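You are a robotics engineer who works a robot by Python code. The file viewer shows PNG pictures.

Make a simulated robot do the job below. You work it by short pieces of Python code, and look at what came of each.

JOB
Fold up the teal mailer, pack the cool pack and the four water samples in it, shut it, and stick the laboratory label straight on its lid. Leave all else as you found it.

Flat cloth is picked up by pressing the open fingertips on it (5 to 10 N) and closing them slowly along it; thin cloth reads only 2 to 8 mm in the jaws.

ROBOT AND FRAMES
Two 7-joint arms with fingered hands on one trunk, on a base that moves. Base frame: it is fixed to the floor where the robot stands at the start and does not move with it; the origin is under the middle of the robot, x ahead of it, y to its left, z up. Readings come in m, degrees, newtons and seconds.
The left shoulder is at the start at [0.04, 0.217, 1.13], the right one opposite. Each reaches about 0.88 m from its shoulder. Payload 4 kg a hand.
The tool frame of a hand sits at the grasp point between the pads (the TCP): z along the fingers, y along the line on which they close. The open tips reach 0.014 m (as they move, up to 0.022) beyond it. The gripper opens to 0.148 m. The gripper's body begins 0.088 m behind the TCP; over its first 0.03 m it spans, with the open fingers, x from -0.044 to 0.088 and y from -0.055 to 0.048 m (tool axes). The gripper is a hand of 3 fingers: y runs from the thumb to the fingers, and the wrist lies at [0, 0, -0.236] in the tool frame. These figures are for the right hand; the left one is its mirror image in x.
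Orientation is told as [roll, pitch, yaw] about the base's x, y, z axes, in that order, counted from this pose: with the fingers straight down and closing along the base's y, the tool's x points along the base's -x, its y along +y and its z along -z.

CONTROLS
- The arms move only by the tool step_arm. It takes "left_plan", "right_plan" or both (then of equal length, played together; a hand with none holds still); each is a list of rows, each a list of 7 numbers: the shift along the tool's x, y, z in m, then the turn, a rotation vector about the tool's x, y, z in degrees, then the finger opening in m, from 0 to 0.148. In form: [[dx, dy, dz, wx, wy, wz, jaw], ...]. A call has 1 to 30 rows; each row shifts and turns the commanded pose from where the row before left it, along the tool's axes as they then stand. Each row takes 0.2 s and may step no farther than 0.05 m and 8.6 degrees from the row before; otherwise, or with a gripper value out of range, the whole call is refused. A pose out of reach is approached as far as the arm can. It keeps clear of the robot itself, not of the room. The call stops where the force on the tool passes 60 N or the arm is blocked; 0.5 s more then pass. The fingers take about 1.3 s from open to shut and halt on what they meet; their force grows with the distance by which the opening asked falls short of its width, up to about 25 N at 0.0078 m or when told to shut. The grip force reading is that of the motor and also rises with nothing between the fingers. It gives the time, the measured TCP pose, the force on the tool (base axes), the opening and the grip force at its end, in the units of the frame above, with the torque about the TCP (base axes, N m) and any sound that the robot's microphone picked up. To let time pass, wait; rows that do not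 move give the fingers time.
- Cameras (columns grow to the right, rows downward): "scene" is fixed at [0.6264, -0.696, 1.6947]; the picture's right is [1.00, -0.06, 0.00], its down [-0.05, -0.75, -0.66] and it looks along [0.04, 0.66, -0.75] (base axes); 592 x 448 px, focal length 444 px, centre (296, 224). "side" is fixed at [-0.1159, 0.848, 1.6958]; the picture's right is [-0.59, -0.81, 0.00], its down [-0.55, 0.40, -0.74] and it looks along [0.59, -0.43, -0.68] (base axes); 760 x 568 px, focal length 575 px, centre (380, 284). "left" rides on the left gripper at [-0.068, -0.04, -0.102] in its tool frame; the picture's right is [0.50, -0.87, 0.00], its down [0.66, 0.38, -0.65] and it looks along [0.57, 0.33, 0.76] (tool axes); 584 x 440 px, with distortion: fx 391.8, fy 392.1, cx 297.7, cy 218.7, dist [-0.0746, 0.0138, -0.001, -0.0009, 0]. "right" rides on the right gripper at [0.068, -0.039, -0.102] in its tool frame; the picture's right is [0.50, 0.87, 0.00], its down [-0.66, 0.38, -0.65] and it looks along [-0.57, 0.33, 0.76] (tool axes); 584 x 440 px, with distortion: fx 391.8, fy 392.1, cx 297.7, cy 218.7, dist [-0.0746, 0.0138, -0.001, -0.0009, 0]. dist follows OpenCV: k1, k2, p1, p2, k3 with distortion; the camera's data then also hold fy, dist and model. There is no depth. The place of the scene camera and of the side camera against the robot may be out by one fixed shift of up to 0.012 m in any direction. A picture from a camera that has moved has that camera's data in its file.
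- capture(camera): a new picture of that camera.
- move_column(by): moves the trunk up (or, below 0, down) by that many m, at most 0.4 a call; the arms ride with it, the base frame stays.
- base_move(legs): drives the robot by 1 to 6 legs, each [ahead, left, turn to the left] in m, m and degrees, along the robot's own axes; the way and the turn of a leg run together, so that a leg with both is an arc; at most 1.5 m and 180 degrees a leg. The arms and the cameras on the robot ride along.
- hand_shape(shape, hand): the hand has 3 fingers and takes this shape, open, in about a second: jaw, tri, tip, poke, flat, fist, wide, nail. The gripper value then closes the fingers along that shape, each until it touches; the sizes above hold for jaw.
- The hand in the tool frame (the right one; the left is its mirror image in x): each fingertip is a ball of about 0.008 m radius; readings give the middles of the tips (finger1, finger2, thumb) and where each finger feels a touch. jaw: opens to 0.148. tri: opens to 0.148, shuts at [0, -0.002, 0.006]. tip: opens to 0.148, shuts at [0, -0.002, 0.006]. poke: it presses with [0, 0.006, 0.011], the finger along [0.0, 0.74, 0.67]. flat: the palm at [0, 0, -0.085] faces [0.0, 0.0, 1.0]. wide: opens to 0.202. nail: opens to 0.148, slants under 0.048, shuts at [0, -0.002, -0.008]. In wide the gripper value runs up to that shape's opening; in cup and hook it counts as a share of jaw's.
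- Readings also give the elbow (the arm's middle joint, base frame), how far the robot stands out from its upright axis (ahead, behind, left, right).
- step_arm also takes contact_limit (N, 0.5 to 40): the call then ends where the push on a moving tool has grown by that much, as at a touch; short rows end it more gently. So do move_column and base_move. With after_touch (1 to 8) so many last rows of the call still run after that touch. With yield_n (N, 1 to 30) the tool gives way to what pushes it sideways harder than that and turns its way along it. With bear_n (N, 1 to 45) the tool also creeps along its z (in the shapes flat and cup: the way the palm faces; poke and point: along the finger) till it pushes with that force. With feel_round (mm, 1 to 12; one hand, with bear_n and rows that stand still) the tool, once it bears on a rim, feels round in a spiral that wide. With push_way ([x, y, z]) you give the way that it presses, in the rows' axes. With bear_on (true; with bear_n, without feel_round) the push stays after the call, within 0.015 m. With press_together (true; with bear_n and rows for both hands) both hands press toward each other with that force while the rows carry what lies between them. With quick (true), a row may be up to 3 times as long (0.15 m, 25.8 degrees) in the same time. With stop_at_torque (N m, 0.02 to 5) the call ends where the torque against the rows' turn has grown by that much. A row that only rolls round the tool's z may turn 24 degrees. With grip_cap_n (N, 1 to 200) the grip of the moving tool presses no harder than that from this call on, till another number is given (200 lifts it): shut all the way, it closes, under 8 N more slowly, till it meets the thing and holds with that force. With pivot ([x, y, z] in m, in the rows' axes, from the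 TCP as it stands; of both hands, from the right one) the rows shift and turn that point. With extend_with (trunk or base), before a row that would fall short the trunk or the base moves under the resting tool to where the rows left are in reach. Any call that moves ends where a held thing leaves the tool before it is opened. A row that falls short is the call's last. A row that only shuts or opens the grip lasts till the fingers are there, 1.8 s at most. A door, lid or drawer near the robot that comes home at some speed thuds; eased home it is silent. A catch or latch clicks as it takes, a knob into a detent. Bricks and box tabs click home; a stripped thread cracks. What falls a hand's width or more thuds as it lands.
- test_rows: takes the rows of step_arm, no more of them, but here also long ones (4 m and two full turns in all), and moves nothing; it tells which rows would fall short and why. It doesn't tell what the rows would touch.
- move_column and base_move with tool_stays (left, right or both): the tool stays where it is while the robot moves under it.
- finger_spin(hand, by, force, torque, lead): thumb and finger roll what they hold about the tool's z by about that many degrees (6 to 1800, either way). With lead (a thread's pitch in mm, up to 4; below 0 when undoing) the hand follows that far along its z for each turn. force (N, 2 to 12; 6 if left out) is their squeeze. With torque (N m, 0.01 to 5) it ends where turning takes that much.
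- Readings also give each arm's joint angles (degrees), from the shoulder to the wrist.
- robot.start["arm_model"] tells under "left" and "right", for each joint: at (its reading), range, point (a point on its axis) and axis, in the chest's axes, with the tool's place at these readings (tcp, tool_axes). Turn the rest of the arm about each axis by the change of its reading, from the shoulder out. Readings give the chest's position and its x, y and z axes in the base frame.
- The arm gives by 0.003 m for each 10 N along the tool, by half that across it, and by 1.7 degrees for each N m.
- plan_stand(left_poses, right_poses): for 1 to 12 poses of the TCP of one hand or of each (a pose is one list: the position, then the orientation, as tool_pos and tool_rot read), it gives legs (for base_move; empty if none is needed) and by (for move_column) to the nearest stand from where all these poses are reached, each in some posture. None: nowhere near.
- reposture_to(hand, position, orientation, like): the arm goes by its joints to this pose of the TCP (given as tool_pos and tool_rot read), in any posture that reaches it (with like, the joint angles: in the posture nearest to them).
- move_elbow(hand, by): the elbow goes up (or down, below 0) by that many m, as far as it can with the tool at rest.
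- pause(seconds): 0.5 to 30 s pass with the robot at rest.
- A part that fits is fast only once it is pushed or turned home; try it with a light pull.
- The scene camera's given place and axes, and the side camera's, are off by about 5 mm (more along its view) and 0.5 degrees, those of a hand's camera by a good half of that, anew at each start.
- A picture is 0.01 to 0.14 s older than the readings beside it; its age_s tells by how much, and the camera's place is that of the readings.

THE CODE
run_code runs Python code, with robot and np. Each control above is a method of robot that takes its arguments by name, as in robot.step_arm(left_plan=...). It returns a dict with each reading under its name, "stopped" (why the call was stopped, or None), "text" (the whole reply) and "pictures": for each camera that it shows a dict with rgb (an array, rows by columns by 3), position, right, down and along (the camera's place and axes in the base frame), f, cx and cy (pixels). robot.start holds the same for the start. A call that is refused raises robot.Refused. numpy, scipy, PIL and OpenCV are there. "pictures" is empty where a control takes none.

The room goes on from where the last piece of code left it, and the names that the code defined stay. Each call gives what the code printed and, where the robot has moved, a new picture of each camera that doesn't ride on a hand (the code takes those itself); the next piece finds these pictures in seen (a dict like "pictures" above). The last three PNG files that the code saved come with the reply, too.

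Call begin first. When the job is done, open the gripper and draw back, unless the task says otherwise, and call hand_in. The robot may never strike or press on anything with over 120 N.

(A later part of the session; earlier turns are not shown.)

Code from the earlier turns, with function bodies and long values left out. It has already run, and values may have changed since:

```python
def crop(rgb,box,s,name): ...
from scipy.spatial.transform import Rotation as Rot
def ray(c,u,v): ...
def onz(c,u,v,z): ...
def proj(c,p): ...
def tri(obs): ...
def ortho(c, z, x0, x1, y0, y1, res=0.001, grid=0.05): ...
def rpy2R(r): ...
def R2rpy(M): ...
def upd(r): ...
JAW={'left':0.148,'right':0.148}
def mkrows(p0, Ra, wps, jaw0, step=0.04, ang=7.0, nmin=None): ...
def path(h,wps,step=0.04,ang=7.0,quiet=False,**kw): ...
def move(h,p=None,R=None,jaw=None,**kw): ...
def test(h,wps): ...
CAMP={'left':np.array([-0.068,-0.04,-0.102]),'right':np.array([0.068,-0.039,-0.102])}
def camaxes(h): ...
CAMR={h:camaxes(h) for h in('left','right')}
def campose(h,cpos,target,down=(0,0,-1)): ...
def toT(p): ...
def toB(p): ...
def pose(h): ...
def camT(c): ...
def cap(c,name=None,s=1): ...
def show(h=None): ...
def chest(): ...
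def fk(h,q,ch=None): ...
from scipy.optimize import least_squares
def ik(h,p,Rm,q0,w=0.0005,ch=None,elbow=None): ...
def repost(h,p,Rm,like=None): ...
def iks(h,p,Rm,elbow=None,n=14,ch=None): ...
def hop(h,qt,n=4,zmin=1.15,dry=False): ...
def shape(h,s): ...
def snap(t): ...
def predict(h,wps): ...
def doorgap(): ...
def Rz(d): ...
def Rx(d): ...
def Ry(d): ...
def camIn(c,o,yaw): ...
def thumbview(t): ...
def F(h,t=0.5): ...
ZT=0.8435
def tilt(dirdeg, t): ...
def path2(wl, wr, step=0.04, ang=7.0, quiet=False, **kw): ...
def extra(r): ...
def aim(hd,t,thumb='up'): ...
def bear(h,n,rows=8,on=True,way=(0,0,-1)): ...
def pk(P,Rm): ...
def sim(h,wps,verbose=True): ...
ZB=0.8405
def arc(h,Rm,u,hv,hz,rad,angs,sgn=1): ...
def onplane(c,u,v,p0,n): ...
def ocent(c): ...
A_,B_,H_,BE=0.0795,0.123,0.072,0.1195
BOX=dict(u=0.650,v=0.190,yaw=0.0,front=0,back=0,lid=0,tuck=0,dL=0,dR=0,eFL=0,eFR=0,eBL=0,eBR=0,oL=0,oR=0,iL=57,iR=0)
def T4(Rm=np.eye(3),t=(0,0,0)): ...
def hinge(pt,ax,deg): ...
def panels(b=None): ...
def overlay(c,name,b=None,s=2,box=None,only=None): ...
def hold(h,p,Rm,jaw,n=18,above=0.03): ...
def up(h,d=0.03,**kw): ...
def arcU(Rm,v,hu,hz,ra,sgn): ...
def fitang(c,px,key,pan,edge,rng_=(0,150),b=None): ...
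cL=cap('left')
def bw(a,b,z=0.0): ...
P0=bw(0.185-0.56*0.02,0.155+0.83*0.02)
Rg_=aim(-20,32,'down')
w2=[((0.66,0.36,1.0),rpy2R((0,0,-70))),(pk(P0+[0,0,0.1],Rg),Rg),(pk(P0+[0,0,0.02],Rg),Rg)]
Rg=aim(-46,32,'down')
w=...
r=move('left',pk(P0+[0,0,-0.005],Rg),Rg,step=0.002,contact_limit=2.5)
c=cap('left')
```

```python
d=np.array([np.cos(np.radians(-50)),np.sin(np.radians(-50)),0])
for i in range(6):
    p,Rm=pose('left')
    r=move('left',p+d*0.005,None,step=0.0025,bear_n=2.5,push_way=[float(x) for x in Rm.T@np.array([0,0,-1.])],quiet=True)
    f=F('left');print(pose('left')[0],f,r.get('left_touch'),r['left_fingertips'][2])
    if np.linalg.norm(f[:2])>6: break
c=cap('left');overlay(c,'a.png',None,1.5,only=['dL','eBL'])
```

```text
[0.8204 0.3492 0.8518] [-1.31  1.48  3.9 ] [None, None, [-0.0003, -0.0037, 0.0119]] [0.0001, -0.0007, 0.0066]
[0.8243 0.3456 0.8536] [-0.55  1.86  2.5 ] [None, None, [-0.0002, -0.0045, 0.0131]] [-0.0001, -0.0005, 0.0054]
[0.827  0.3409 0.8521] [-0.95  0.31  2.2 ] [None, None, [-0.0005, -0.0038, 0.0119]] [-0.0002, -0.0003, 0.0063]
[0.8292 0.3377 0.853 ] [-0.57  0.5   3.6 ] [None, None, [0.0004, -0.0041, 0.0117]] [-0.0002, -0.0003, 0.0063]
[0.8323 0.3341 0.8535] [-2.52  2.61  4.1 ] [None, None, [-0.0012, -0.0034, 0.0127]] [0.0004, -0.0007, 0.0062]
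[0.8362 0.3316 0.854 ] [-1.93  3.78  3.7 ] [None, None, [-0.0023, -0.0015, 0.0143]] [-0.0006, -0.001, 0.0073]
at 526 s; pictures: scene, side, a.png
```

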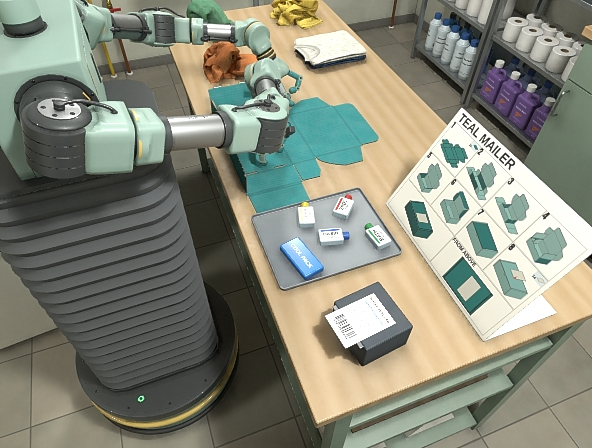

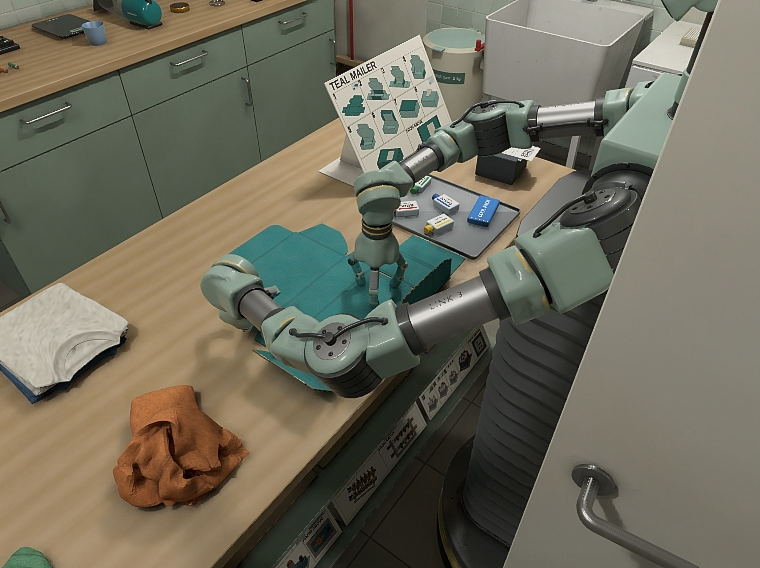

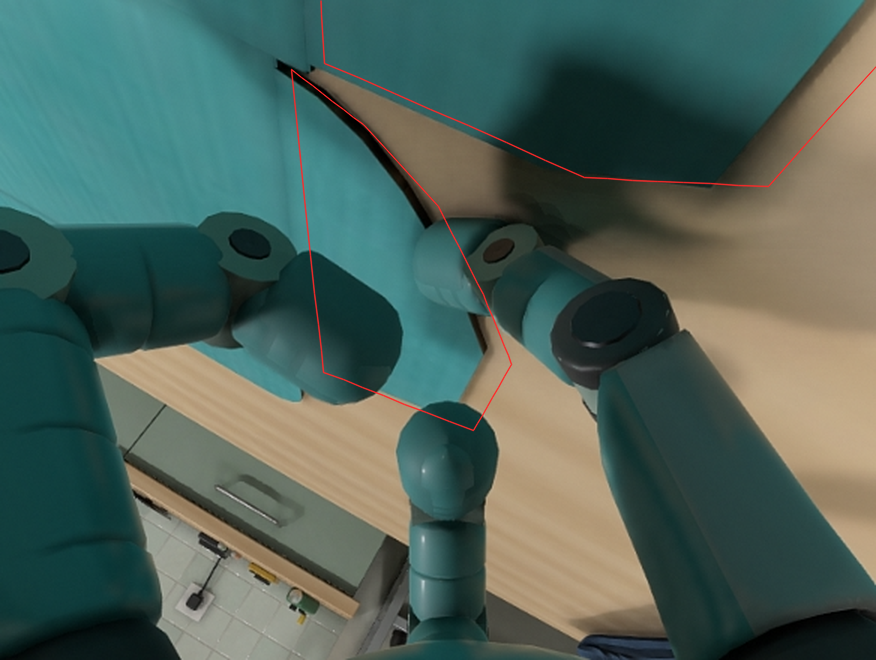

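```python
p,Rm=pose('left')
move('left',p-d*0.015+[0,0,0.004],None,quiet=True)
up('left',0.05)
shape('left','nail');JAW['left']=0.046
Rg=aim(-50,7,'down');NB=np.array([0,-0.031,-0.008])
P1=np.array([0.820,0.350,0.8435])
move('left',P1+[0,0,0.05]-Rg@NB,Rg,0.046,quiet=True)
move('left',P1+[0,0,0.018]-Rg@NB,Rg,0.046,quiet=True)
r=move('left',P1+[0,0,-0.005]-Rg@NB,Rg,step=0.002,contact_limit=2.5);print(r.get('left_touch'),r['left_fingertips'])
for i in range(6):
    p,Rm=pose('left')
    r=move('left',p+d*0.005,None,step=0.0025,bear_n=3,push_way=[float(x) for x in Rm.T@np.array([0,0,-1.])],quiet=True)
    f=F('left');print(pose('left')[0],f,r.get('left_touch'),r['left_fingertips'][2])
    if np.linalg.norm(f[:2])>4: break
c=cap('left');overlay(c,'a.png',None,1.5,only=['dL','eBL'])
```

```text
> stopped in row 10 (left hand): the force on the tool changed by as much as was asked; the commanded pose now lies on the row's line, as far along as the tool got
STOPPED stopped in row 10 (left hand): the force on the tool changed by as much as was asked; the commanded pose now lies on the row's line, as far along as the tool got
L p [0.8424 0.325  0.8427] r [   7.    -0.1 -139.7] F [ 0.5 -0.1  0.7] w 0.0473 g 0.0 el [0.55 0.38 1.14] q [  68   32  -74   46 -127   88  117]
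[None, None, [-0.0003, -0.0316, 0.0002]] [[-0.0266, 0.0152, -0.0085], [0.0262, 0.0157, -0.0078], [0.0002, -0.0313, -0.009]]
[0.8445 0.3228 0.8427] [-0.54  0.6   1.3 ] [None, None, [-0.0001, -0.0316, -0.0012]] [0.0002, -0.0313, -0.009]
[0.8486 0.3173 0.843 ] [-1.3   0.84  4.3 ] [None, None, [-0.0005, -0.0324, -0.0006]] [-0.0001, -0.0308, -0.0084]
[0.8513 0.3142 0.8445] [-0.42  1.61  3.8 ] [None, None, [-0.0004, -0.0322, -0.0001]] [-0.0004, -0.031, -0.0067]
[0.8551 0.3101 0.8441] [-1.59  1.57  3.2 ] [None, None, [-0.0007, -0.0323, -0.0001]] [-0.0004, -0.031, -0.0067]
[0.8588 0.3067 0.8451] [-1.33  0.75  4.  ] [None, None, [0.0004, -0.0319, 0.0009]] [-0.0004, -0.031, -0.0067]
[0.8608 0.3045 0.8452] [-1.91  2.2   3.8 ] [None, None, [-0.0013, -0.0311, 0.0]] [-0.0008, -0.0322, -0.0073]
at 543 s; pictures: scene, side, a.png
```

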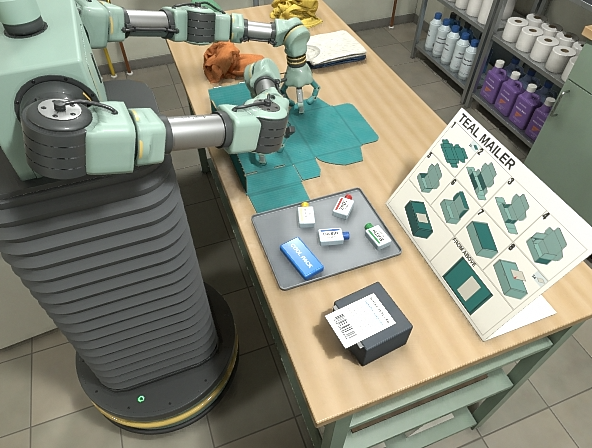

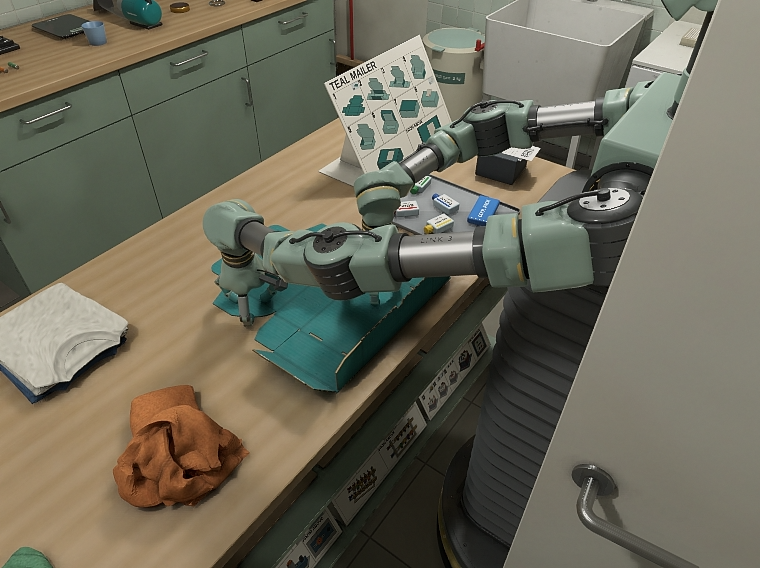

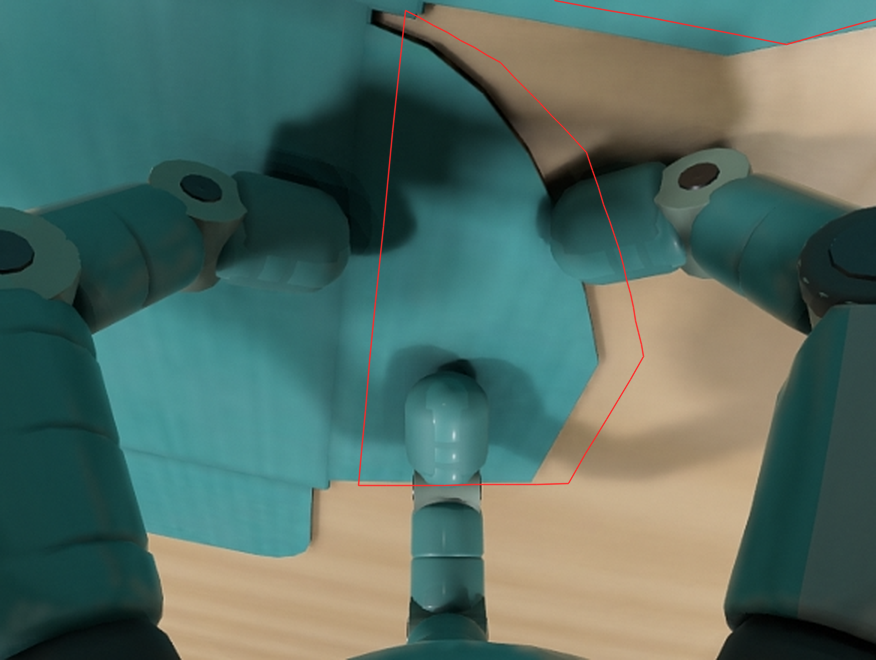

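```python
p,Rm=pose('left')
r=move('left',p+d*0.003+[0,0,0.012],None,step=0.002);print(F('left'),r.get('left_touch'))
c=cap('left');overlay(c,'a.png',None,1.5,only=['dL','eBL'])
```

```text
L p [0.8616 0.3008 0.854 ] r [   6.8    0.  -139.8] F [-1.2  3.3 -1.4] w 0.0474 g 0.1 el [0.57 0.34 1.15] q [  70   26  -75   38 -127   88  115]
[-0.93  1.99 -1.2 ] [None, None, [-0.0052, -0.0281, 0.0033]]
at 546 s; pictures: scene, side, a.png
```

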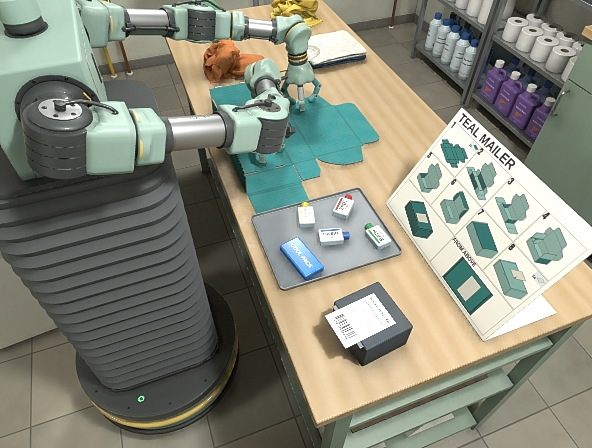

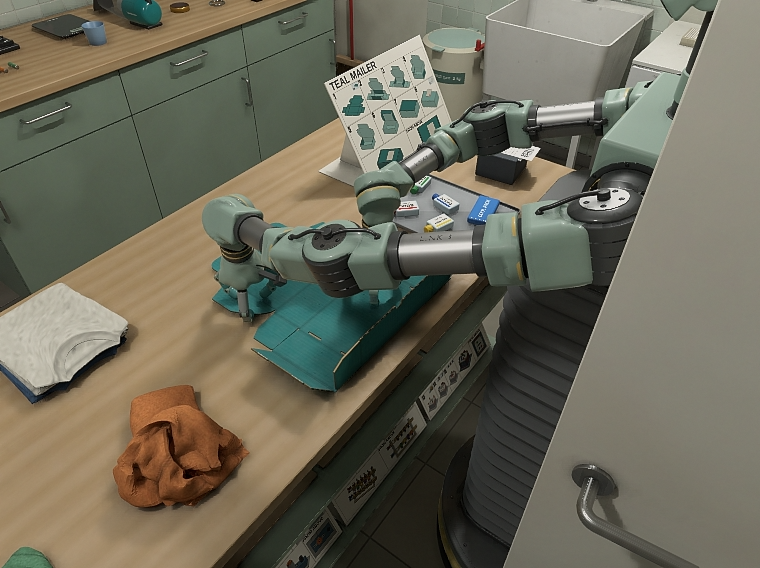

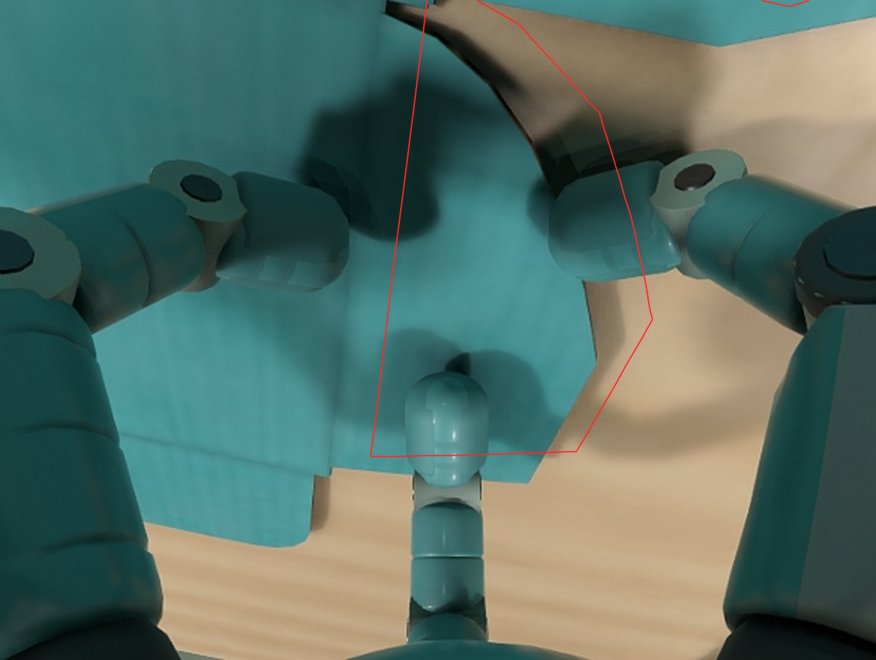

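```python
def fitpose(obs,keys=('u','v','yaw')):
    # obs: list of (cam,(px,py),(a,b[,z]))  points on the base plane, or (cam,px,('panel',idx))
    def res(x):
        b={**BOX,**dict(zip(keys,x))};P_=panels(b);out=[]
        for c,px,pt in obs:
            if isinstance(pt[0],str): w=P_[pt[0]][pt[1]]
            else: w=np.array([b['u'],b['v'],ZT])+Rz(b['yaw'])@np.array([pt[0],pt[1],pt[2] if len(pt)>2 else 0])
            out+=list(proj(c,w)[0]-np.array(px))
        return out
    s=least_squares(res,[BOX[k] for k in keys],x_scale=[0.001 if k in'uv' else 1 for k in keys]);print(dict(zip(keys,s.x.round(4))),'res',np.round(s.fun,1));return dict(zip(keys,[float(x) for x in s.x]))
cR=cap('right');overlay(cR,'a.png',None,2)
```

```text
at 546 s; pictures: a.png
```

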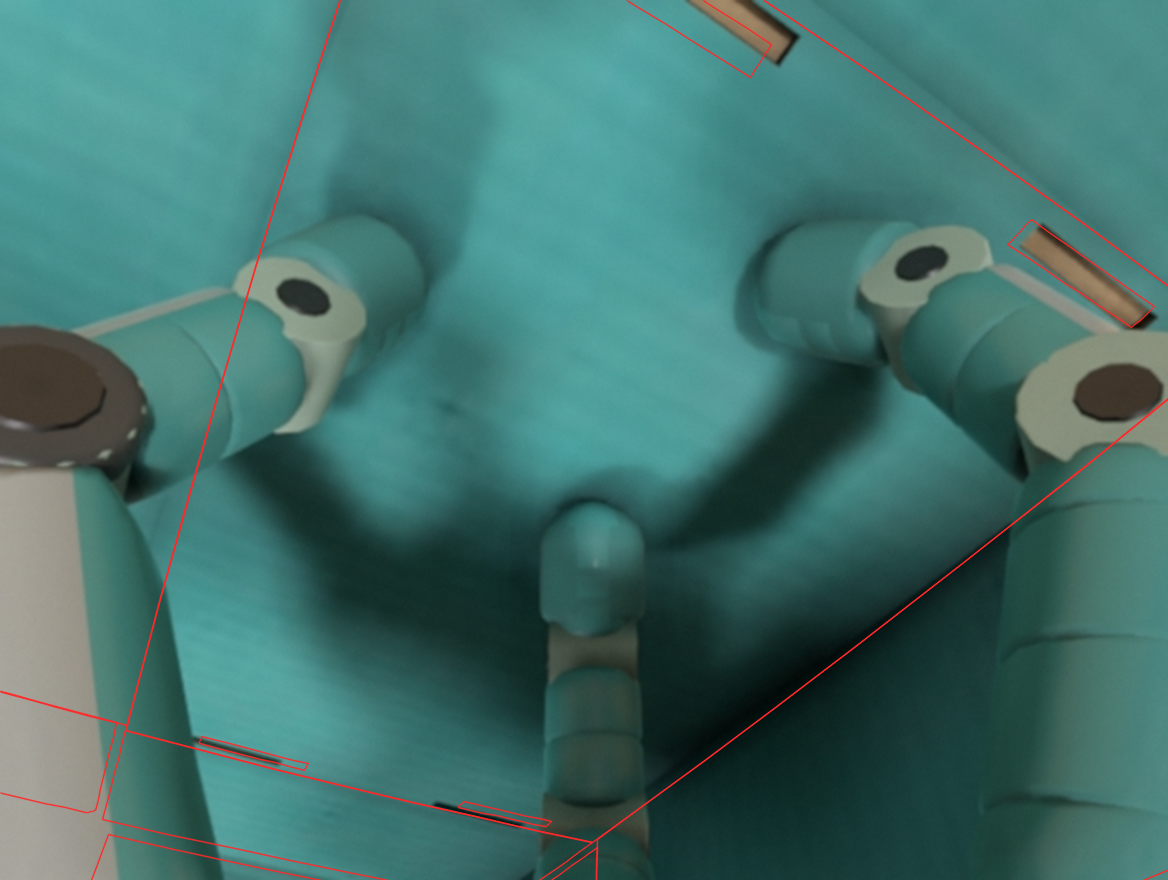

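```python
h2=lambda x,y:(x/2,y/2)
f=fitpose([(cR,h2(789,50),(0.026,-0.1165)),(cR,h2(1031,237),(-0.026,-0.1165)),(cR,h2(1146,323),(-0.0585,-0.1165)),(cR,h2(194,740),(0.0585,0.1165,0.003)),(cR,h2(521,824),(-0.0585,0.1165,0.003))])
BOX.update(f)
p,Rm=pose('left');edge=p+Rm@np.array([-0.004,-0.028,0.003]);print('edge',edge,Rz(-BOX['yaw'])@(edge-bw(0,0)))
hp=bw(A_,0);ax=Rz(BOX['yaw'])@np.array([0,-1.,0]);inw=Rz(BOX['yaw'])@np.array([0,-1.,0])
p00,R00=p.copy(),Rm.copy()
def swing(th,inward):
    Q=Rot.from_rotvec(ax*np.radians(th)).as_matrix();return (hp+Q@(p00-hp)+inw*inward,Q@R00)
w=[swing(t,0.0001*t) for t in range(5,70,5)]
sim('left',w[::3])
r=path('left',w[:5],step=0.004,ang=2,contact_limit=8);print(F('left'),r.get('left_touch'))
c=cap('left');overlay(c,'a.png',dict(back=20),1.5,only=['dL','eBL','lid'])
```

```text
{'u': np.float64(0.6524), 'v': np.float64(0.1718), 'yaw': np.float64(-0.9357)} res [-1.4  1.7  1.1 -1.   1.6  0.6 -6.9 -0.6  6.1  2.8]
edge [0.8407 0.3192 0.8478] [0.1859 0.1504 0.0043]
   q [  69   31  -74   50 -130   85  123] el [0.55 0.38 1.14] err 0.000
   q [  62   43  -67   78 -140   76  142] el [0.5  0.44 1.13] err 0.000
   q [  53   50  -61   97 -155   68  157] el [0.45 0.48 1.11] err 0.000
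   q [  36   54  -45  107 -162   58  159] el [0.4  0.5  1.08] err 0.006
   q [   6   14   12  114 -162   62  100] el [0.31 0.31 0.91] err 0.006
  worst 0.006 doorgap 0.109 | left hand would fall short: row 4, 5 (row 4: joint 5, 7 at its end (1 is at the shoulder); short by 0.014 m and 6.0 degrees; another posture of the arm reaches the last pose; with extend_with the robot looks for a place from which the rows are in reach)
L p [0.845  0.2974 0.9082] r [  24.    18.7 -137.2] F [ 0.  -0.3  0. ] w 0.0474 g 0.0 el [0.49 0.46 1.13] q [  60   46  -68   86 -144   72  149]
[0.35 0.1  0.1 ] None
at 550 s; pictures: scene, side, a.png
```

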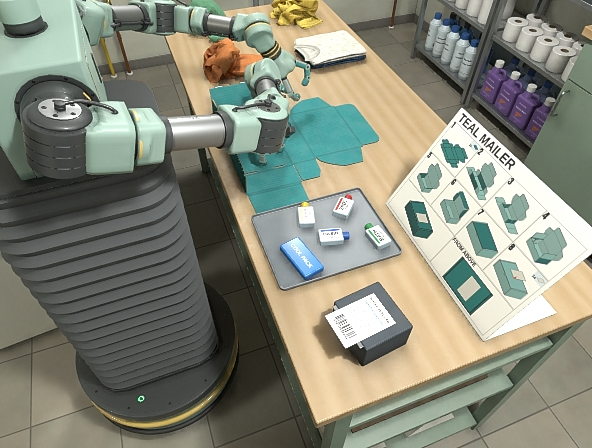

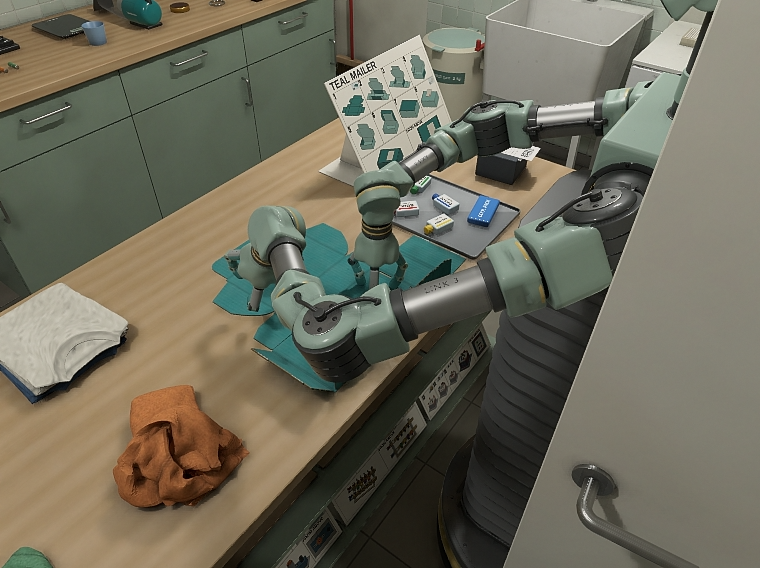

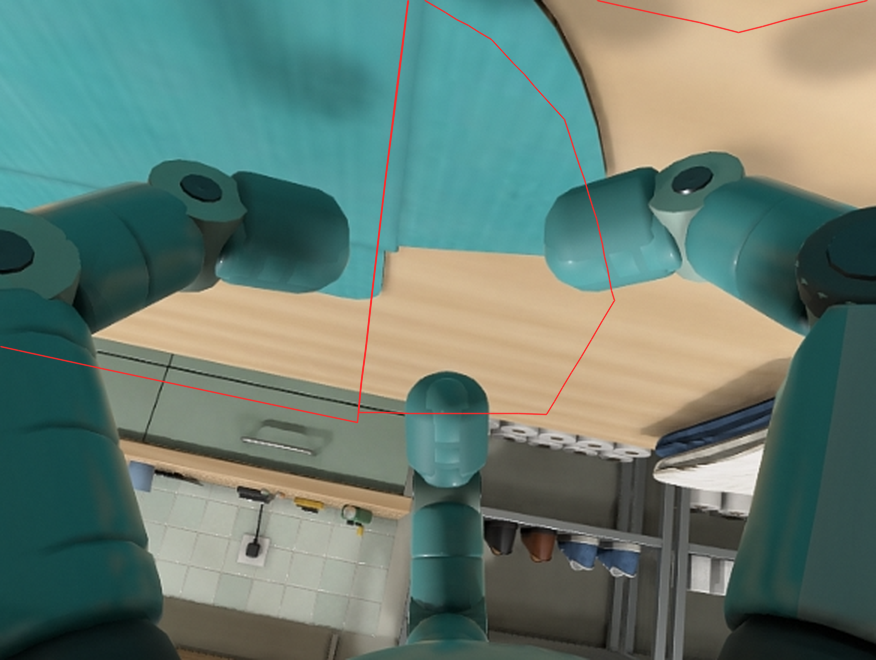

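```python
from matplotlib.path import Path as MPath
```

```text
Traceback (most recent call last):
  File "code75", line 2, in <module>
    from matplotlib.path import Path as MPath
ModuleNotFoundError: No module named 'matplotlib'
at 550 s; pictures: none, as the robot has not moved
```

```python
_r=[0.006,0.0175,0.034,0.053,0.082]
_k1=np.array([(0.04,-0.038),(0.0515,-0.039),(0.061,-0.044),(0.0695,-0.047),(0.070,-0.047)]);_k2=np.array([(0.0185,-0.011),(0.0305,-0.011),(0.0435,-0.013),(0.059,-0.014),(0.082,-0.015)])
FD={'f1':np.array([0.866,0.5,0]),'f2':np.array([-0.866,0.5,0]),'th':np.array([0,-1.,0])}
def tipr(jaw): return max(0.006,jaw/2+0.008)
def tipos(h,f,jaw):
    d=FD[f]*np.array([1 if h=='right' else -1,1,1]);return d*tipr(jaw)+np.array([0,0,0.006])
def handsph(h,jaw,shp='jaw'):
    S_=[];m=np.array([1 if h=='right' else -1,1,1])
    for f,d in FD.items():
        d=d*m
        if shp=='poke': ch=[(0.042,-0.088),(0.032,-0.039),(0.0145,-0.008),(-0.001,0.006)] if f=='th' else [(0.042,-0.088),(0.065,-0.05),(0.04,-0.026),(0.018,-0.033)]
        else:
            r=tipr(jaw);ch=[(0.042,-0.088),[np.interp(r,_r,_k1[:,i]) for i in(0,1)],[np.interp(r,_r,_k2[:,i]) for i in(0,1)],(r,0.006)]
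        P_=[d*a+np.array([0,0,b]) for a,b in ch]
        for i in range(3):
            for t in (0,0.25,0.5,0.75): S_.append((f+'.'+'pmd'[i],P_[i]+(P_[i+1]-P_[i])*t,0.0095))
        S_.append((f+'.tip',P_[3],0.008));S_.append(('palm',d*0.03+[0,0,-0.108],0.023))
        S_.append(('palm',-d*0.02+[0,0,-0.108],0.022))
    S_+=[('palm',np.array([0,0,-0.125]),0.038),('neck',np.array([0,0,-0.16]),0.035),('wrist',np.array([0,0,-0.2]),0.048),('wrist',np.array([0,0,-0.24]),0.055)]
    S_+=[('cam',CAMP[h]-0.012*CAMR[h][:,2],0.019),('cam',CAMP[h]*[0.7,0.7,1]+[0,0,-0.018],0.012)]
    return [s[0] for s in S_],np.array([s[1] for s in S_]),np.array([s[2] for s in S_])
def dpoly(X,pl):
    n=np.cross(pl[1]-pl[0],pl[-1]-pl[0]);n/=np.linalg.norm(n);dz=(X-pl[0])@n;ins=np.ones(len(X),bool);de=np.full(len(X),9.);sg=[]
    for i in range(len(pl)):
        a,b=pl[i],pl[(i+1)%len(pl)];e=b-a;t=np.clip((X-a)@e/(e@e),0,1);de=np.minimum(de,np.linalg.norm(X-a-t[:,None]*e,axis=1));sg.append(np.cross(e,X-a)@n)
    sg=np.array(sg);ins=(sg>=-1e-9).all(0)|(sg<=1e-9).all(0)
    return np.where(ins,np.abs(dz),de)
def clear(h,p,Rm,jaw,shp='jaw',b=None,lim=0.008,skip=(),q=None):
    nm,X,rad=handsph(h,jaw,shp);X=np.array(p)+X@Rm.T
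    if q is not None:
        pts=fk(h,q)[2];E=np.array([pts[5]+(pts[3]-pts[5])*t for t in(0.2,0.4,0.6,0.8,1)]);X=np.vstack([X,E]);rad=np.r_[rad,[0.05]*4,0.07];nm=nm+['fore']*5
    out={}
    for n,pl in panels(b).items():
        if n.startswith('slot') or n in skip: continue
        d=dpoly(X,pl)-rad-0.0015
        for i in np.where(d<lim)[0]: out[(n,nm[i])]=min(out.get((n,nm[i]),9),d[i])
    d=np.where(X[:,0]>0.53,X[:,2]-rad-ZB,9)
    for i in np.where(d<lim)[0]: out[('table',nm[i])]=min(out.get(('table',nm[i]),9),d[i])
    return ' '.join('%s/%s:%.0f'%(k[0],k[1],v*1000) for k,v in sorted(out.items(),key=lambda kv:kv[1]))
B2=dict(u=0.615,v=0.185,yaw=0)
def bw2(a,b,z=0.0,B=None):
    B={**BOX,**(B or {})};return np.array([B['u'],B['v'],ZT])+Rz(B['yaw'])@np.array([a,b,z])
def straddle(th,hd=-80,tl=50,jaw=0.085,B=B2,lag=None,a0=0.178,b0=0.132):
    rad=a0-A_;t=np.radians(th)
    ball=bw2(A_+rad*np.cos(t)+0.011*np.sin(t),b0,rad*np.sin(t)-0.011*np.cos(t),B);ball[2]=max(ball[2],ZB+0.0095)
    roll=np.interp(th,[0,10,60,110,130],[0,0,40,80,85]) if lag is None else th-lag
    Rm=aim(hd,tl,'down')@Rz(roll)
    return ball-Rm@tipos('left','th',jaw),Rm
for th in (12,30,50,70,90,110):
    p,Rm=straddle(th);print(th,p,clear('left',p,Rm,0.085,b={**B2,'back':th}))
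Rh=aim(90,57);ph=bw2(-0.02,-0.08,0.021,B2)
for th in (0,110,130): print('hold',th,clear('right',ph,Rh,0.02,b={**B2,'back':th}))
print(test('right',[((0.535,0.14,0.895),rpy2R((0,0,90))),((0.535,0.14,1.0),rpy2R((0,0,90))),(ph,Rh)]))
```

```text
12 [0.7966 0.2893 0.8957] dL/th.d:-8 dL/th.m:-3 dL/th.tip:2 table/th.tip:5 table/th.d:5
30 [0.7762 0.2884 0.9243] dL/th.d:-8 dL/th.m:-6 dL/th.tip:2
50 [0.7439 0.2898 0.9485] dL/th.m:-7 dL/th.d:-5 dL/th.tip:2
70 [0.7045 0.2936 0.962 ] dL/th.m:-2 dL/th.d:-2 dL/th.tip:2 dL/th.p:2
90 [0.6625 0.2996 0.9628] dL/th.d:1 dL/th.tip:1 dL/th.m:4 dL/th.p:4
110 [0.6224 0.3073 0.9504] dL/palm:-1 dL/th.tip:1 dL/th.d:2
hold 0 base/f1.d:0 base/f2.d:0 base/f1.tip:1 base/f2.tip:1 eFR/f2.m:3 table/f1.d:5 table/f2.d:5 base/f1.m:5 base/f2.m:5 front/f2.m:5 table/f1.tip:5 table/f2.tip:5 eFR/f2.p:5
hold 110 dR/cam:-4 base/f1.d:0 base/f2.d:0 base/f1.tip:1 base/f2.tip:1 eFR/f2.m:3 table/f1.d:5 table/f2.d:5 base/f1.m:5 base/f2.m:5 front/f2.m:5 table/f1.tip:5 table/f2.tip:5 eFR/f2.p:5
hold 130 dR/palm:-17 dR/th.p:-2 base/f1.d:0 base/f2.d:0 base/f1.tip:1 base/f2.tip:1 dR/neck:3 lid/th.p:3 eFR/f2.m:3 table/f1.d:5 table/f2.d:5 base/f1.m:5 base/f2.m:5 front/f2.m:5 table/f1.tip:5 table/f2.tip:5 eFR/f2.p:5
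every row is in reach
right fingertips at the last pose, as now bent (base frame): [[0.567, 0.287, 0.837], [0.504, 0.267, 0.836], [0.525, 0.306, 0.884]]
at 550 s; pictures: scene, side
```

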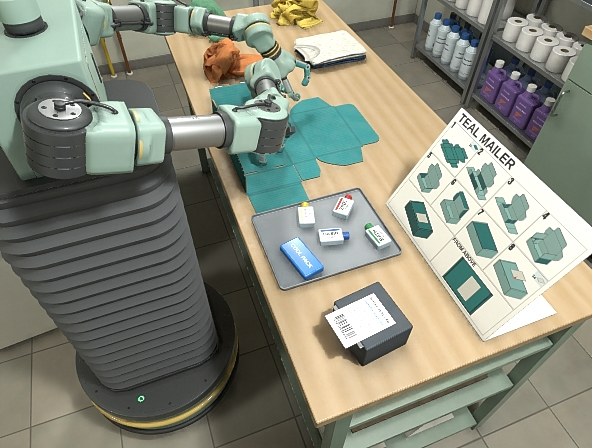

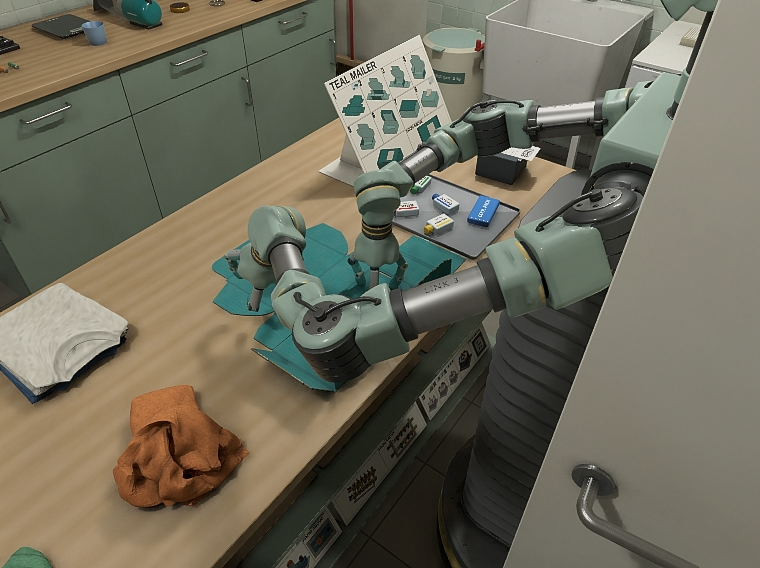

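```python
def mind(h,p,Rm,jaw,shp='jaw',b=None,ignore=()):
    nm,X,rad=handsph(h,jaw,shp);X=np.array(p)+X@Rm.T;best=(9,None)
    for n,pl in panels(b).items():
        if n.startswith('slot'): continue
        d=dpoly(X,pl)-rad-0.0015
        for i in np.argsort(d)[:12]:
            if any(n==a and (nm[i].endswith(c) or c=='*') for a,c in ignore): continue
            if d[i]<best[0]: best=(d[i],n+'/'+nm[i])
            break
    return best
def rest_on(h,Rm,jaw,shp='jaw'):
    nm,X,rad=handsph(h,jaw,shp);z=(X@Rm.T)[:,2]-rad;i=z.argmin();return -z[i],nm[i]
res=[]
for tl in (50,55,60,64):
  for bb in (-0.085,-0.10):
    for aa in (-0.02,-0.028):
      for hd in (90,82):
        for roll in (0,120,-120):
            Rm=aim(hd,tl)@Rz(roll);dz,who=rest_on('right',Rm,0.01)
            p=bw2(aa,bb,dz,B2);m=mind('right',p,Rm,0.01,b={**B2,'back':132},ignore=[('base','*'),('oR','.m'),('oR','.d')])
            res.append((round(m[0]*1000,1),m[1],tl,bb,aa,hd,roll,who))
for x in sorted(res,reverse=True)[:14]: print(x)
```

```text
(np.float64(-4.0), 'dR/palm', 64, -0.1, -0.028, 90, 0, 'f1.d')
(np.float64(-4.0), 'dR/palm', 64, -0.1, -0.028, 90, -120, 'th.d')
(np.float64(-5.4), 'eFR/palm', 64, -0.1, -0.02, 82, 0, 'f2.d')
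(np.float64(-5.4), 'eFR/palm', 64, -0.1, -0.02, 82, -120, 'th.d')
(np.float64(-6.1), 'eFR/palm', 64, -0.085, -0.02, 82, 0, 'f2.d')
(np.float64(-6.1), 'eFR/palm', 64, -0.085, -0.02, 82, -120, 'th.d')
(np.float64(-6.1), 'dR/palm', 64, -0.085, -0.028, 90, 0, 'f1.d')
(np.float64(-6.1), 'dR/palm', 64, -0.085, -0.028, 90, -120, 'th.d')
(np.float64(-7.4), 'dR/palm', 60, -0.1, -0.02, 82, 0, 'f2.d')
(np.float64(-7.4), 'dR/palm', 60, -0.1, -0.02, 82, -120, 'th.d')
(np.float64(-7.6), 'dR/palm', 60, -0.085, -0.02, 82, 0, 'f2.d')
(np.float64(-7.6), 'dR/palm', 60, -0.085, -0.02, 82, -120, 'th.d')
(np.float64(-8.8), 'dR/palm', 64, -0.1, -0.02, 90, 0, 'f1.d')
(np.float64(-8.8), 'dR/palm', 64, -0.1, -0.02, 90, -120, 'th.d')
at 550 s; pictures: none, as the robot has not moved
```

```python
move('left',(0.76,0.38,1.03),None,quiet=True)
shape('left','jaw');JAW['left']=0.148
move('left',(0.74,0.40,1.03),rpy2R((0,0,150)),0.085,quiet=True)
up('right',0.09)
Rp=rpy2R((0,0,90+BOX['yaw']))
pw=bw(-A_-0.003,-0.03,0.052)
move('right',pw+[0,0,0.06],Rp,0.04,quiet=True)
r=move('right',pw,Rp,step=0.008,contact_limit=3)
c=cap('right');overlay(c,'a.png',None,1.5,only=['front','base'])
```

```text
R p [0.5711 0.1441 0.8975] r [-0.1  0.  88.9] F [-0.2 -0.   0.8] w 0.0402 g 0.0 el [ 0.59 -0.13  1.16] q [  75   -8  -96   91 -138  105   68]
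at 562 s; pictures: scene, side, a.png
```

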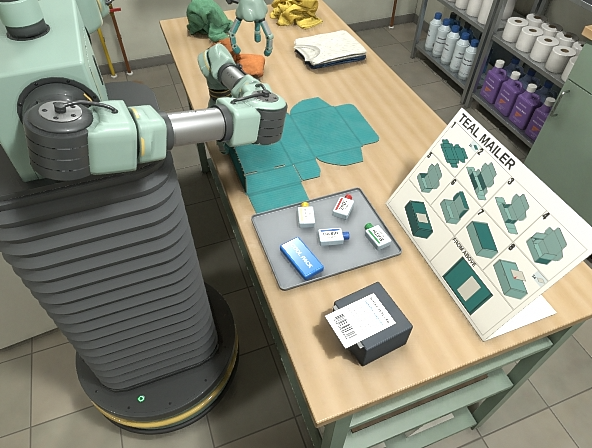

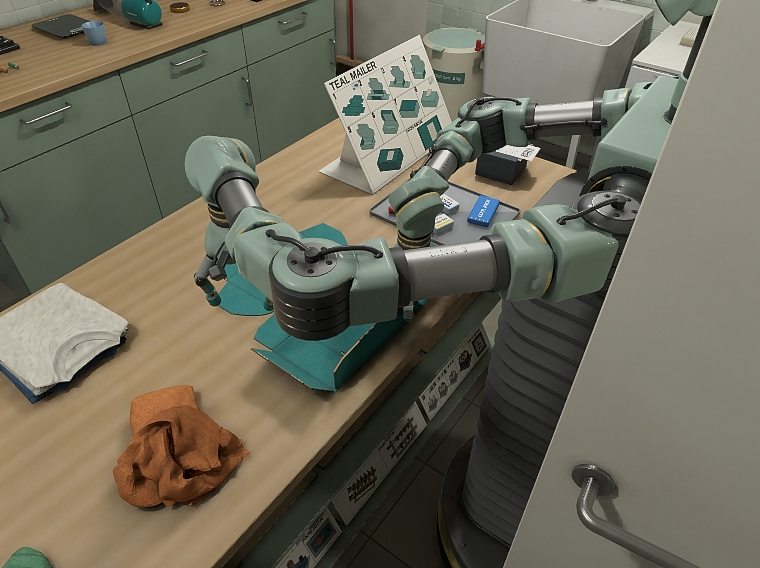

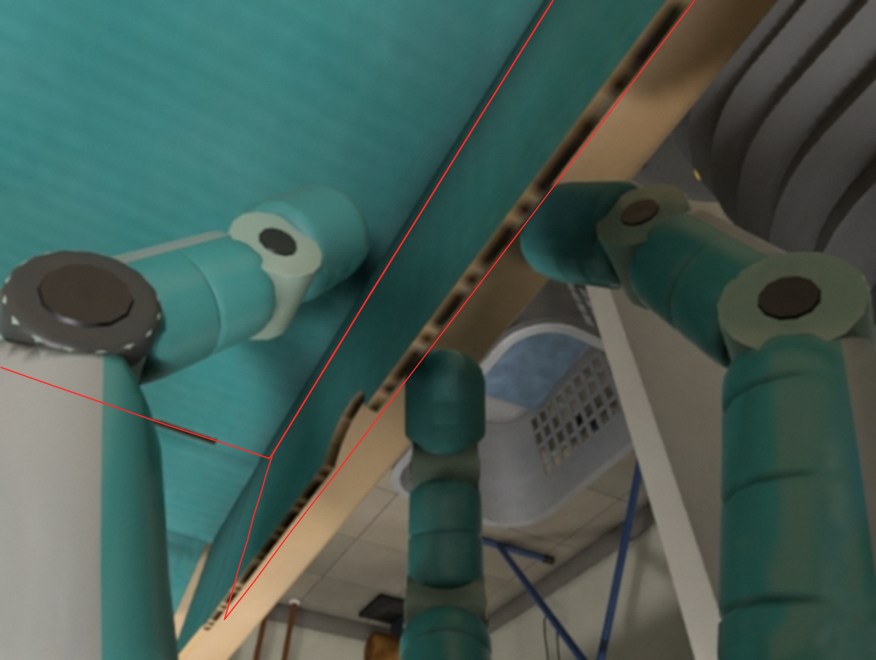

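```python
def grip(h,capn=200,j=0.0,n=4):
    js=np.linspace(JAW[h],j,n+1)[1:]
    r=upd(robot.step_arm(**{h+'_plan':[[0,0,0,0,0,0,float(x)] for x in js]},grip_cap_n=capn));JAW[h]=j
    print('  grip',h,r[h+'_gripper_width'],r[h+'_gripper_force'],r.get(h+'_touch'),extra(r));return r
grip('right',15)
pS,RS=straddle(12)
print(predict('left',[(pS+[0.02,0.05,0.08],RS)]))
move('left',(0.82,0.41,1.02),aim(-70,25,'down'));print(doorgap())
pw2=np.array([0.533,0.157,0.8955])
r=path('right',[(pw+[0,0.005,0.03],Rp),(pw2+[0,0,0.12],rpy2R((4,0,90)))],step=0.008,contact_limit=8)
c=cap('left','a.png',1.5)
d2=cap('side')
```

```text
grip right 0.0058 14.0 [[0.0034, -0.0005, 0.0068], None, [0.0001, -0.0071, 0.0065]] 
[(array([ 68.,  42., -60.,  36., -95., 105.,  52.]), np.float64(0.0), np.float64(0.0), array([0.52, 0.44, 1.16]))]
L p [0.8244 0.4094 1.0191] r [  25.2    0.  -159.8] F [ 0.1 -0.   0.7] w 0.0853 g 0.1 el [0.51 0.47 1.22] q [  80   48  -70   50 -113  105   77]
0.142
R p [0.5325 0.1562 1.016 ] r [ 4.  -0.3 90.2] F [ 0.7 -0.3 -1. ] w 0.0058 g 15.1 el [ 0.6  -0.12  1.23] q [  87  -10  -85   97 -127  116   69]
at 573 s; pictures: scene, side, a.png
```

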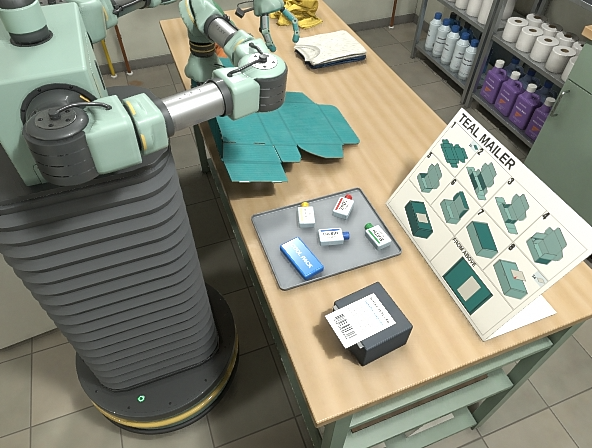

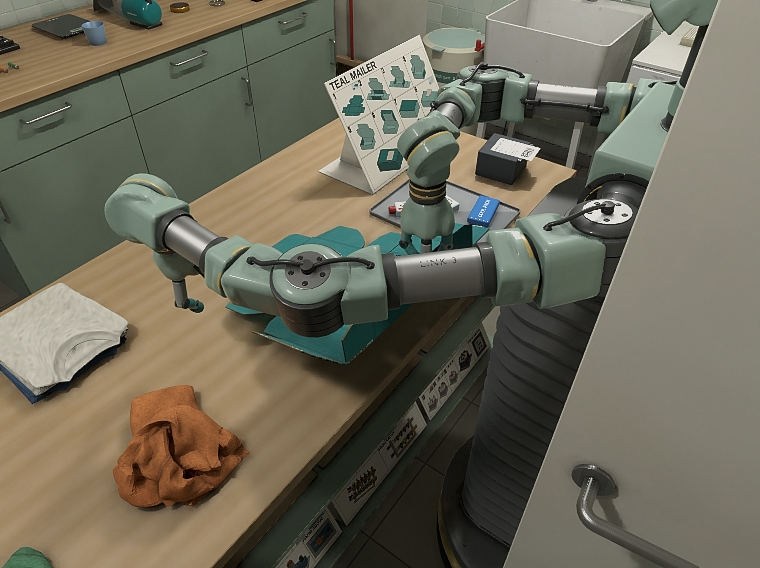

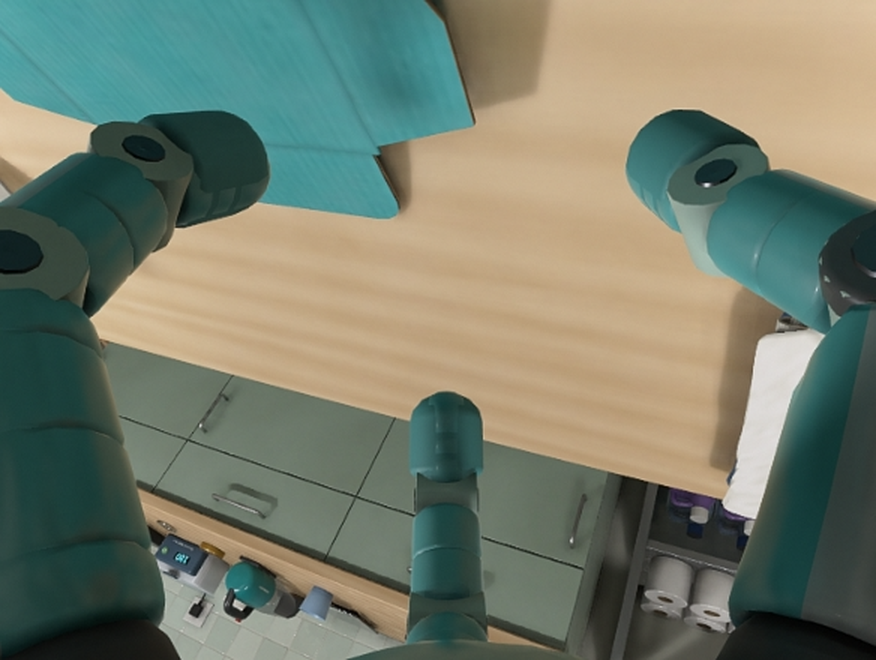

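```python
cA=c
Rs=aim(-80,50,'down');th_=tipos('left','th',0.085)
tip=np.array([0.79,0.40,0.90]);pp=tip-Rs@th_
sim('left',[(pp,Rs),(np.array([0.785,0.375,0.853])-Rs@th_,Rs),(np.array([0.79,0.32,0.853])-Rs@th_,Rs)])
move('left',pp,Rs,step=0.015,contact_limit=4);print(doorgap())
cB=cap('left','a.png',1.5)
```

```text
q [ 66  45 -59  34 -95 108  48] el [0.5  0.46 1.14] err 0.000
   q [ 59  43 -56  38 -93 100  51] el [0.5  0.45 1.11] err 0.000
   q [ 56  43 -53  51 -93  92  65] el [0.49 0.45 1.09] err 0.000
  worst 0.000 doorgap 0.142 | every row is in reach
L p [0.7925 0.3742 0.9432] r [  50.    -0.1 -170.3] F [-0.   0.3  0.6] w 0.0853 g 0.1 el [0.49 0.46 1.14] q [ 65  47 -60  38 -93 106  50]
0.14
at 578 s; pictures: scene, side, a.png
```

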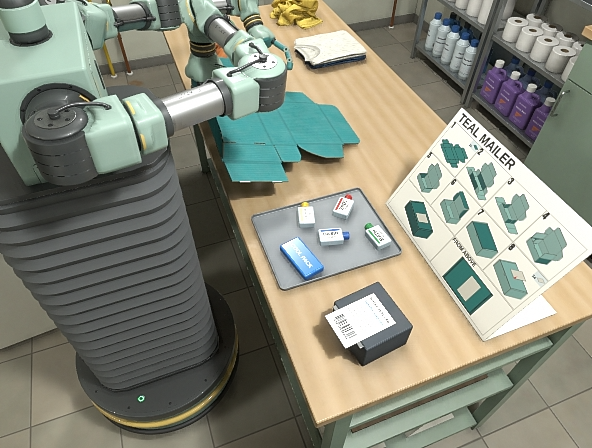

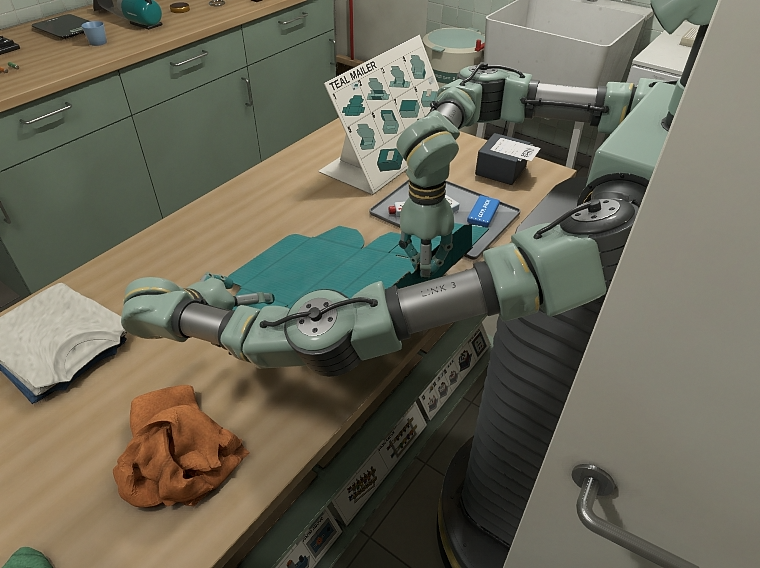

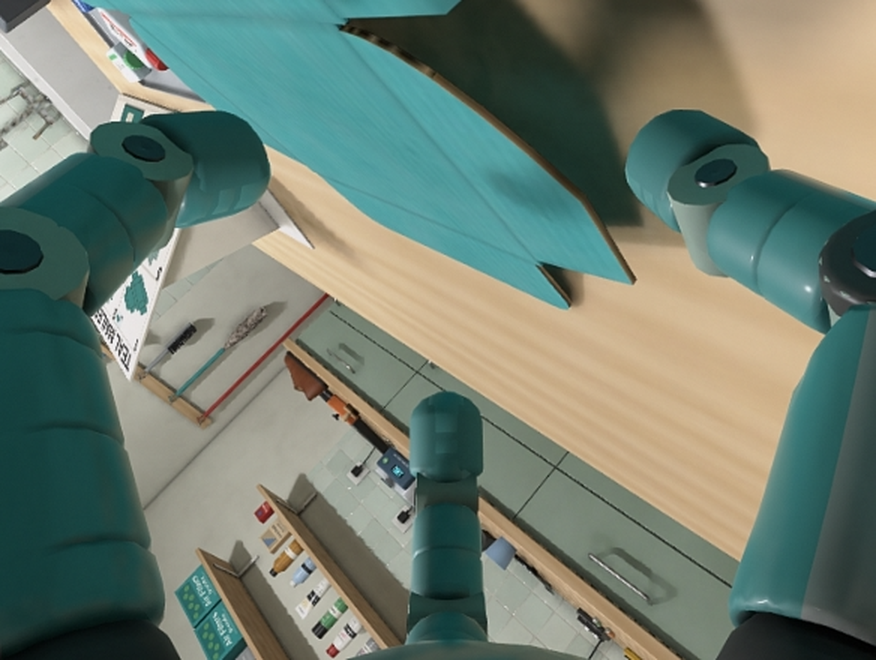

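```python
g=lambda x,y:(x/1.5,y/1.5)
print('far corner',tri([(cA,*g(472,125)),(cB,*g(629,282))]))
print('near corner',tri([(cA,*g(438,12)),(cB,*g(576,196))]))
print('crease far end',tri([(cA,*g(377,147)),(cB,*g(538,262))]))
print('hinge corner',[onz(cB,*g(340,28),z) for z in(0.88,0.89,0.9)])
print('ear corner',[onz(cB,*g(446,13),z) for z in(0.89,0.9,0.91)])
```

```text
far corner (array([0.8792, 0.3504, 0.8668]), [0.0006, 0.0006])
near corner (array([0.8202, 0.354 , 0.8828]), [0.0004, 0.0004])
crease far end (array([0.8985, 0.2899, 0.8614]), [0.0001, 0.0001])
hinge corner [array([0.7689, 0.2621, 0.88  ]), array([0.7626, 0.2825, 0.89  ]), array([0.7563, 0.3029, 0.9   ])]
ear corner [array([0.7582, 0.3388, 0.89  ]), array([0.7524, 0.3529, 0.9   ]), array([0.7466, 0.367 , 0.91  ])]
at 578 s; pictures: none, as the robot has not moved
```

```python
import inspect
_old=panels
def panels(b=None):
    bb={**BOX,**(b or {})};out=_old(b)
    if bb.get('pitch') or bb.get('dz'):
        o=np.array([bb['u'],bb['v'],ZT])+Rz(bb['yaw'])@np.array([-A_,0,0]);Q=Rz(bb['yaw'])@Ry(bb.get('pitch',0))@Rz(-bb['yaw'])
        out={k:(v-o)@Q.T+o+[0,0,bb.get('dz',0)] for k,v in out.items()}
    return out
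B2=dict(u=0.615,v=0.186,yaw=-1.5)
for hd in(-80,-88):
  Rs=aim(hd,50,'down')
  for vv in (0.38,0.35,0.315):
    print(hd,vv,clear('left',np.array([0.797,vv,0.852])-Rs@th_,Rs,0.085,b={**B2,'u':0.605,'pitch':10,'dz':0.08}))
Rs=aim(-88,50,'down')
sim('left',[(np.array([0.797,0.39,0.86])-Rs@th_,Rs),(np.array([0.797,0.315,0.852])-Rs@th_,Rs)])
for th in (12,30,50,70,90,110):
    p,Rm=straddle(th,hd=-88,B=B2,a0=0.182,b0=0.134);print(th,p,clear('left',p,Rm,0.085,b={**B2,'back':th}))
sim('left',[straddle(th,hd=-88,B=B2,a0=0.182,b0=0.134) for th in (12,30,50,70,90,110)])
```

```text
-80 0.38 table/th.tip:3 table/th.d:4
-80 0.35 iL/cam:1 table/th.tip:3 table/th.d:4
-80 0.315 dL/th.m:3 table/th.tip:3 table/th.d:4 dL/th.d:6 iL/cam:6
-88 0.38 table/th.tip:3 table/th.d:4
-88 0.35 table/th.tip:3 table/th.d:4
-88 0.315 dL/th.m:2 table/th.tip:3 table/th.d:4 dL/th.d:5
   q [ 69  34 -66  11 -99 116  26] el [0.55 0.4  1.14] err 0.007
   q [ 62  37 -59  35 -96 103  47] el [0.52 0.42 1.11] err 0.000
  worst 0.007 doorgap 0.152 | left hand would fall short: row 1 (row 1: the arm is stretched; short by 0.019 m and 3.0 degrees; another posture of the arm reaches the last pose; with extend_with the robot looks for a place from which the rows are in reach)
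12 [0.8001 0.2873 0.8966] dL/th.d:-8 dL/th.m:-5 dL/th.tip:1 table/th.tip:6 table/th.d:6
30 [0.7792 0.2883 0.9263] dL/th.m:-7 dL/th.d:-7 dL/th.tip:2
50 [0.7463 0.2921 0.9516] dL/th.m:-5 dL/th.d:-4 dL/th.tip:1 dL/th.p:7
70 [0.7065 0.2983 0.9658] dL/th.d:0 dL/th.m:0 dL/th.tip:1 dL/th.p:2
90 [0.664  0.3064 0.9668] dL/th.d:1 dL/th.tip:1 dL/th.m:7
110 [0.6236 0.3157 0.9542] dL/th.tip:2 dL/th.d:2 dL/palm:6
   q [ 63  36 -62  34 -94 103  45] el [0.53 0.41 1.11] err 0.000
   q [ 61  44 -59  51 -93 100  42] el [0.5  0.45 1.12] err 0.000
   q [ 57  51 -56  66 -91  97  35] el [0.46 0.49 1.12] err 0.000
   q [ 53  59 -53  79 -88  93  25] el [0.42 0.52 1.13] err 0.000
   q [ 47  65 -50  88 -84  89  11] el [0.38 0.54 1.13] err 0.000
   q [ 39  71 -48  95 -79  83  -5] el [0.35 0.56 1.14] err 0.000
  worst 0.000 doorgap 0.082 | every row is in reach
at 578 s; pictures: scene, side
```

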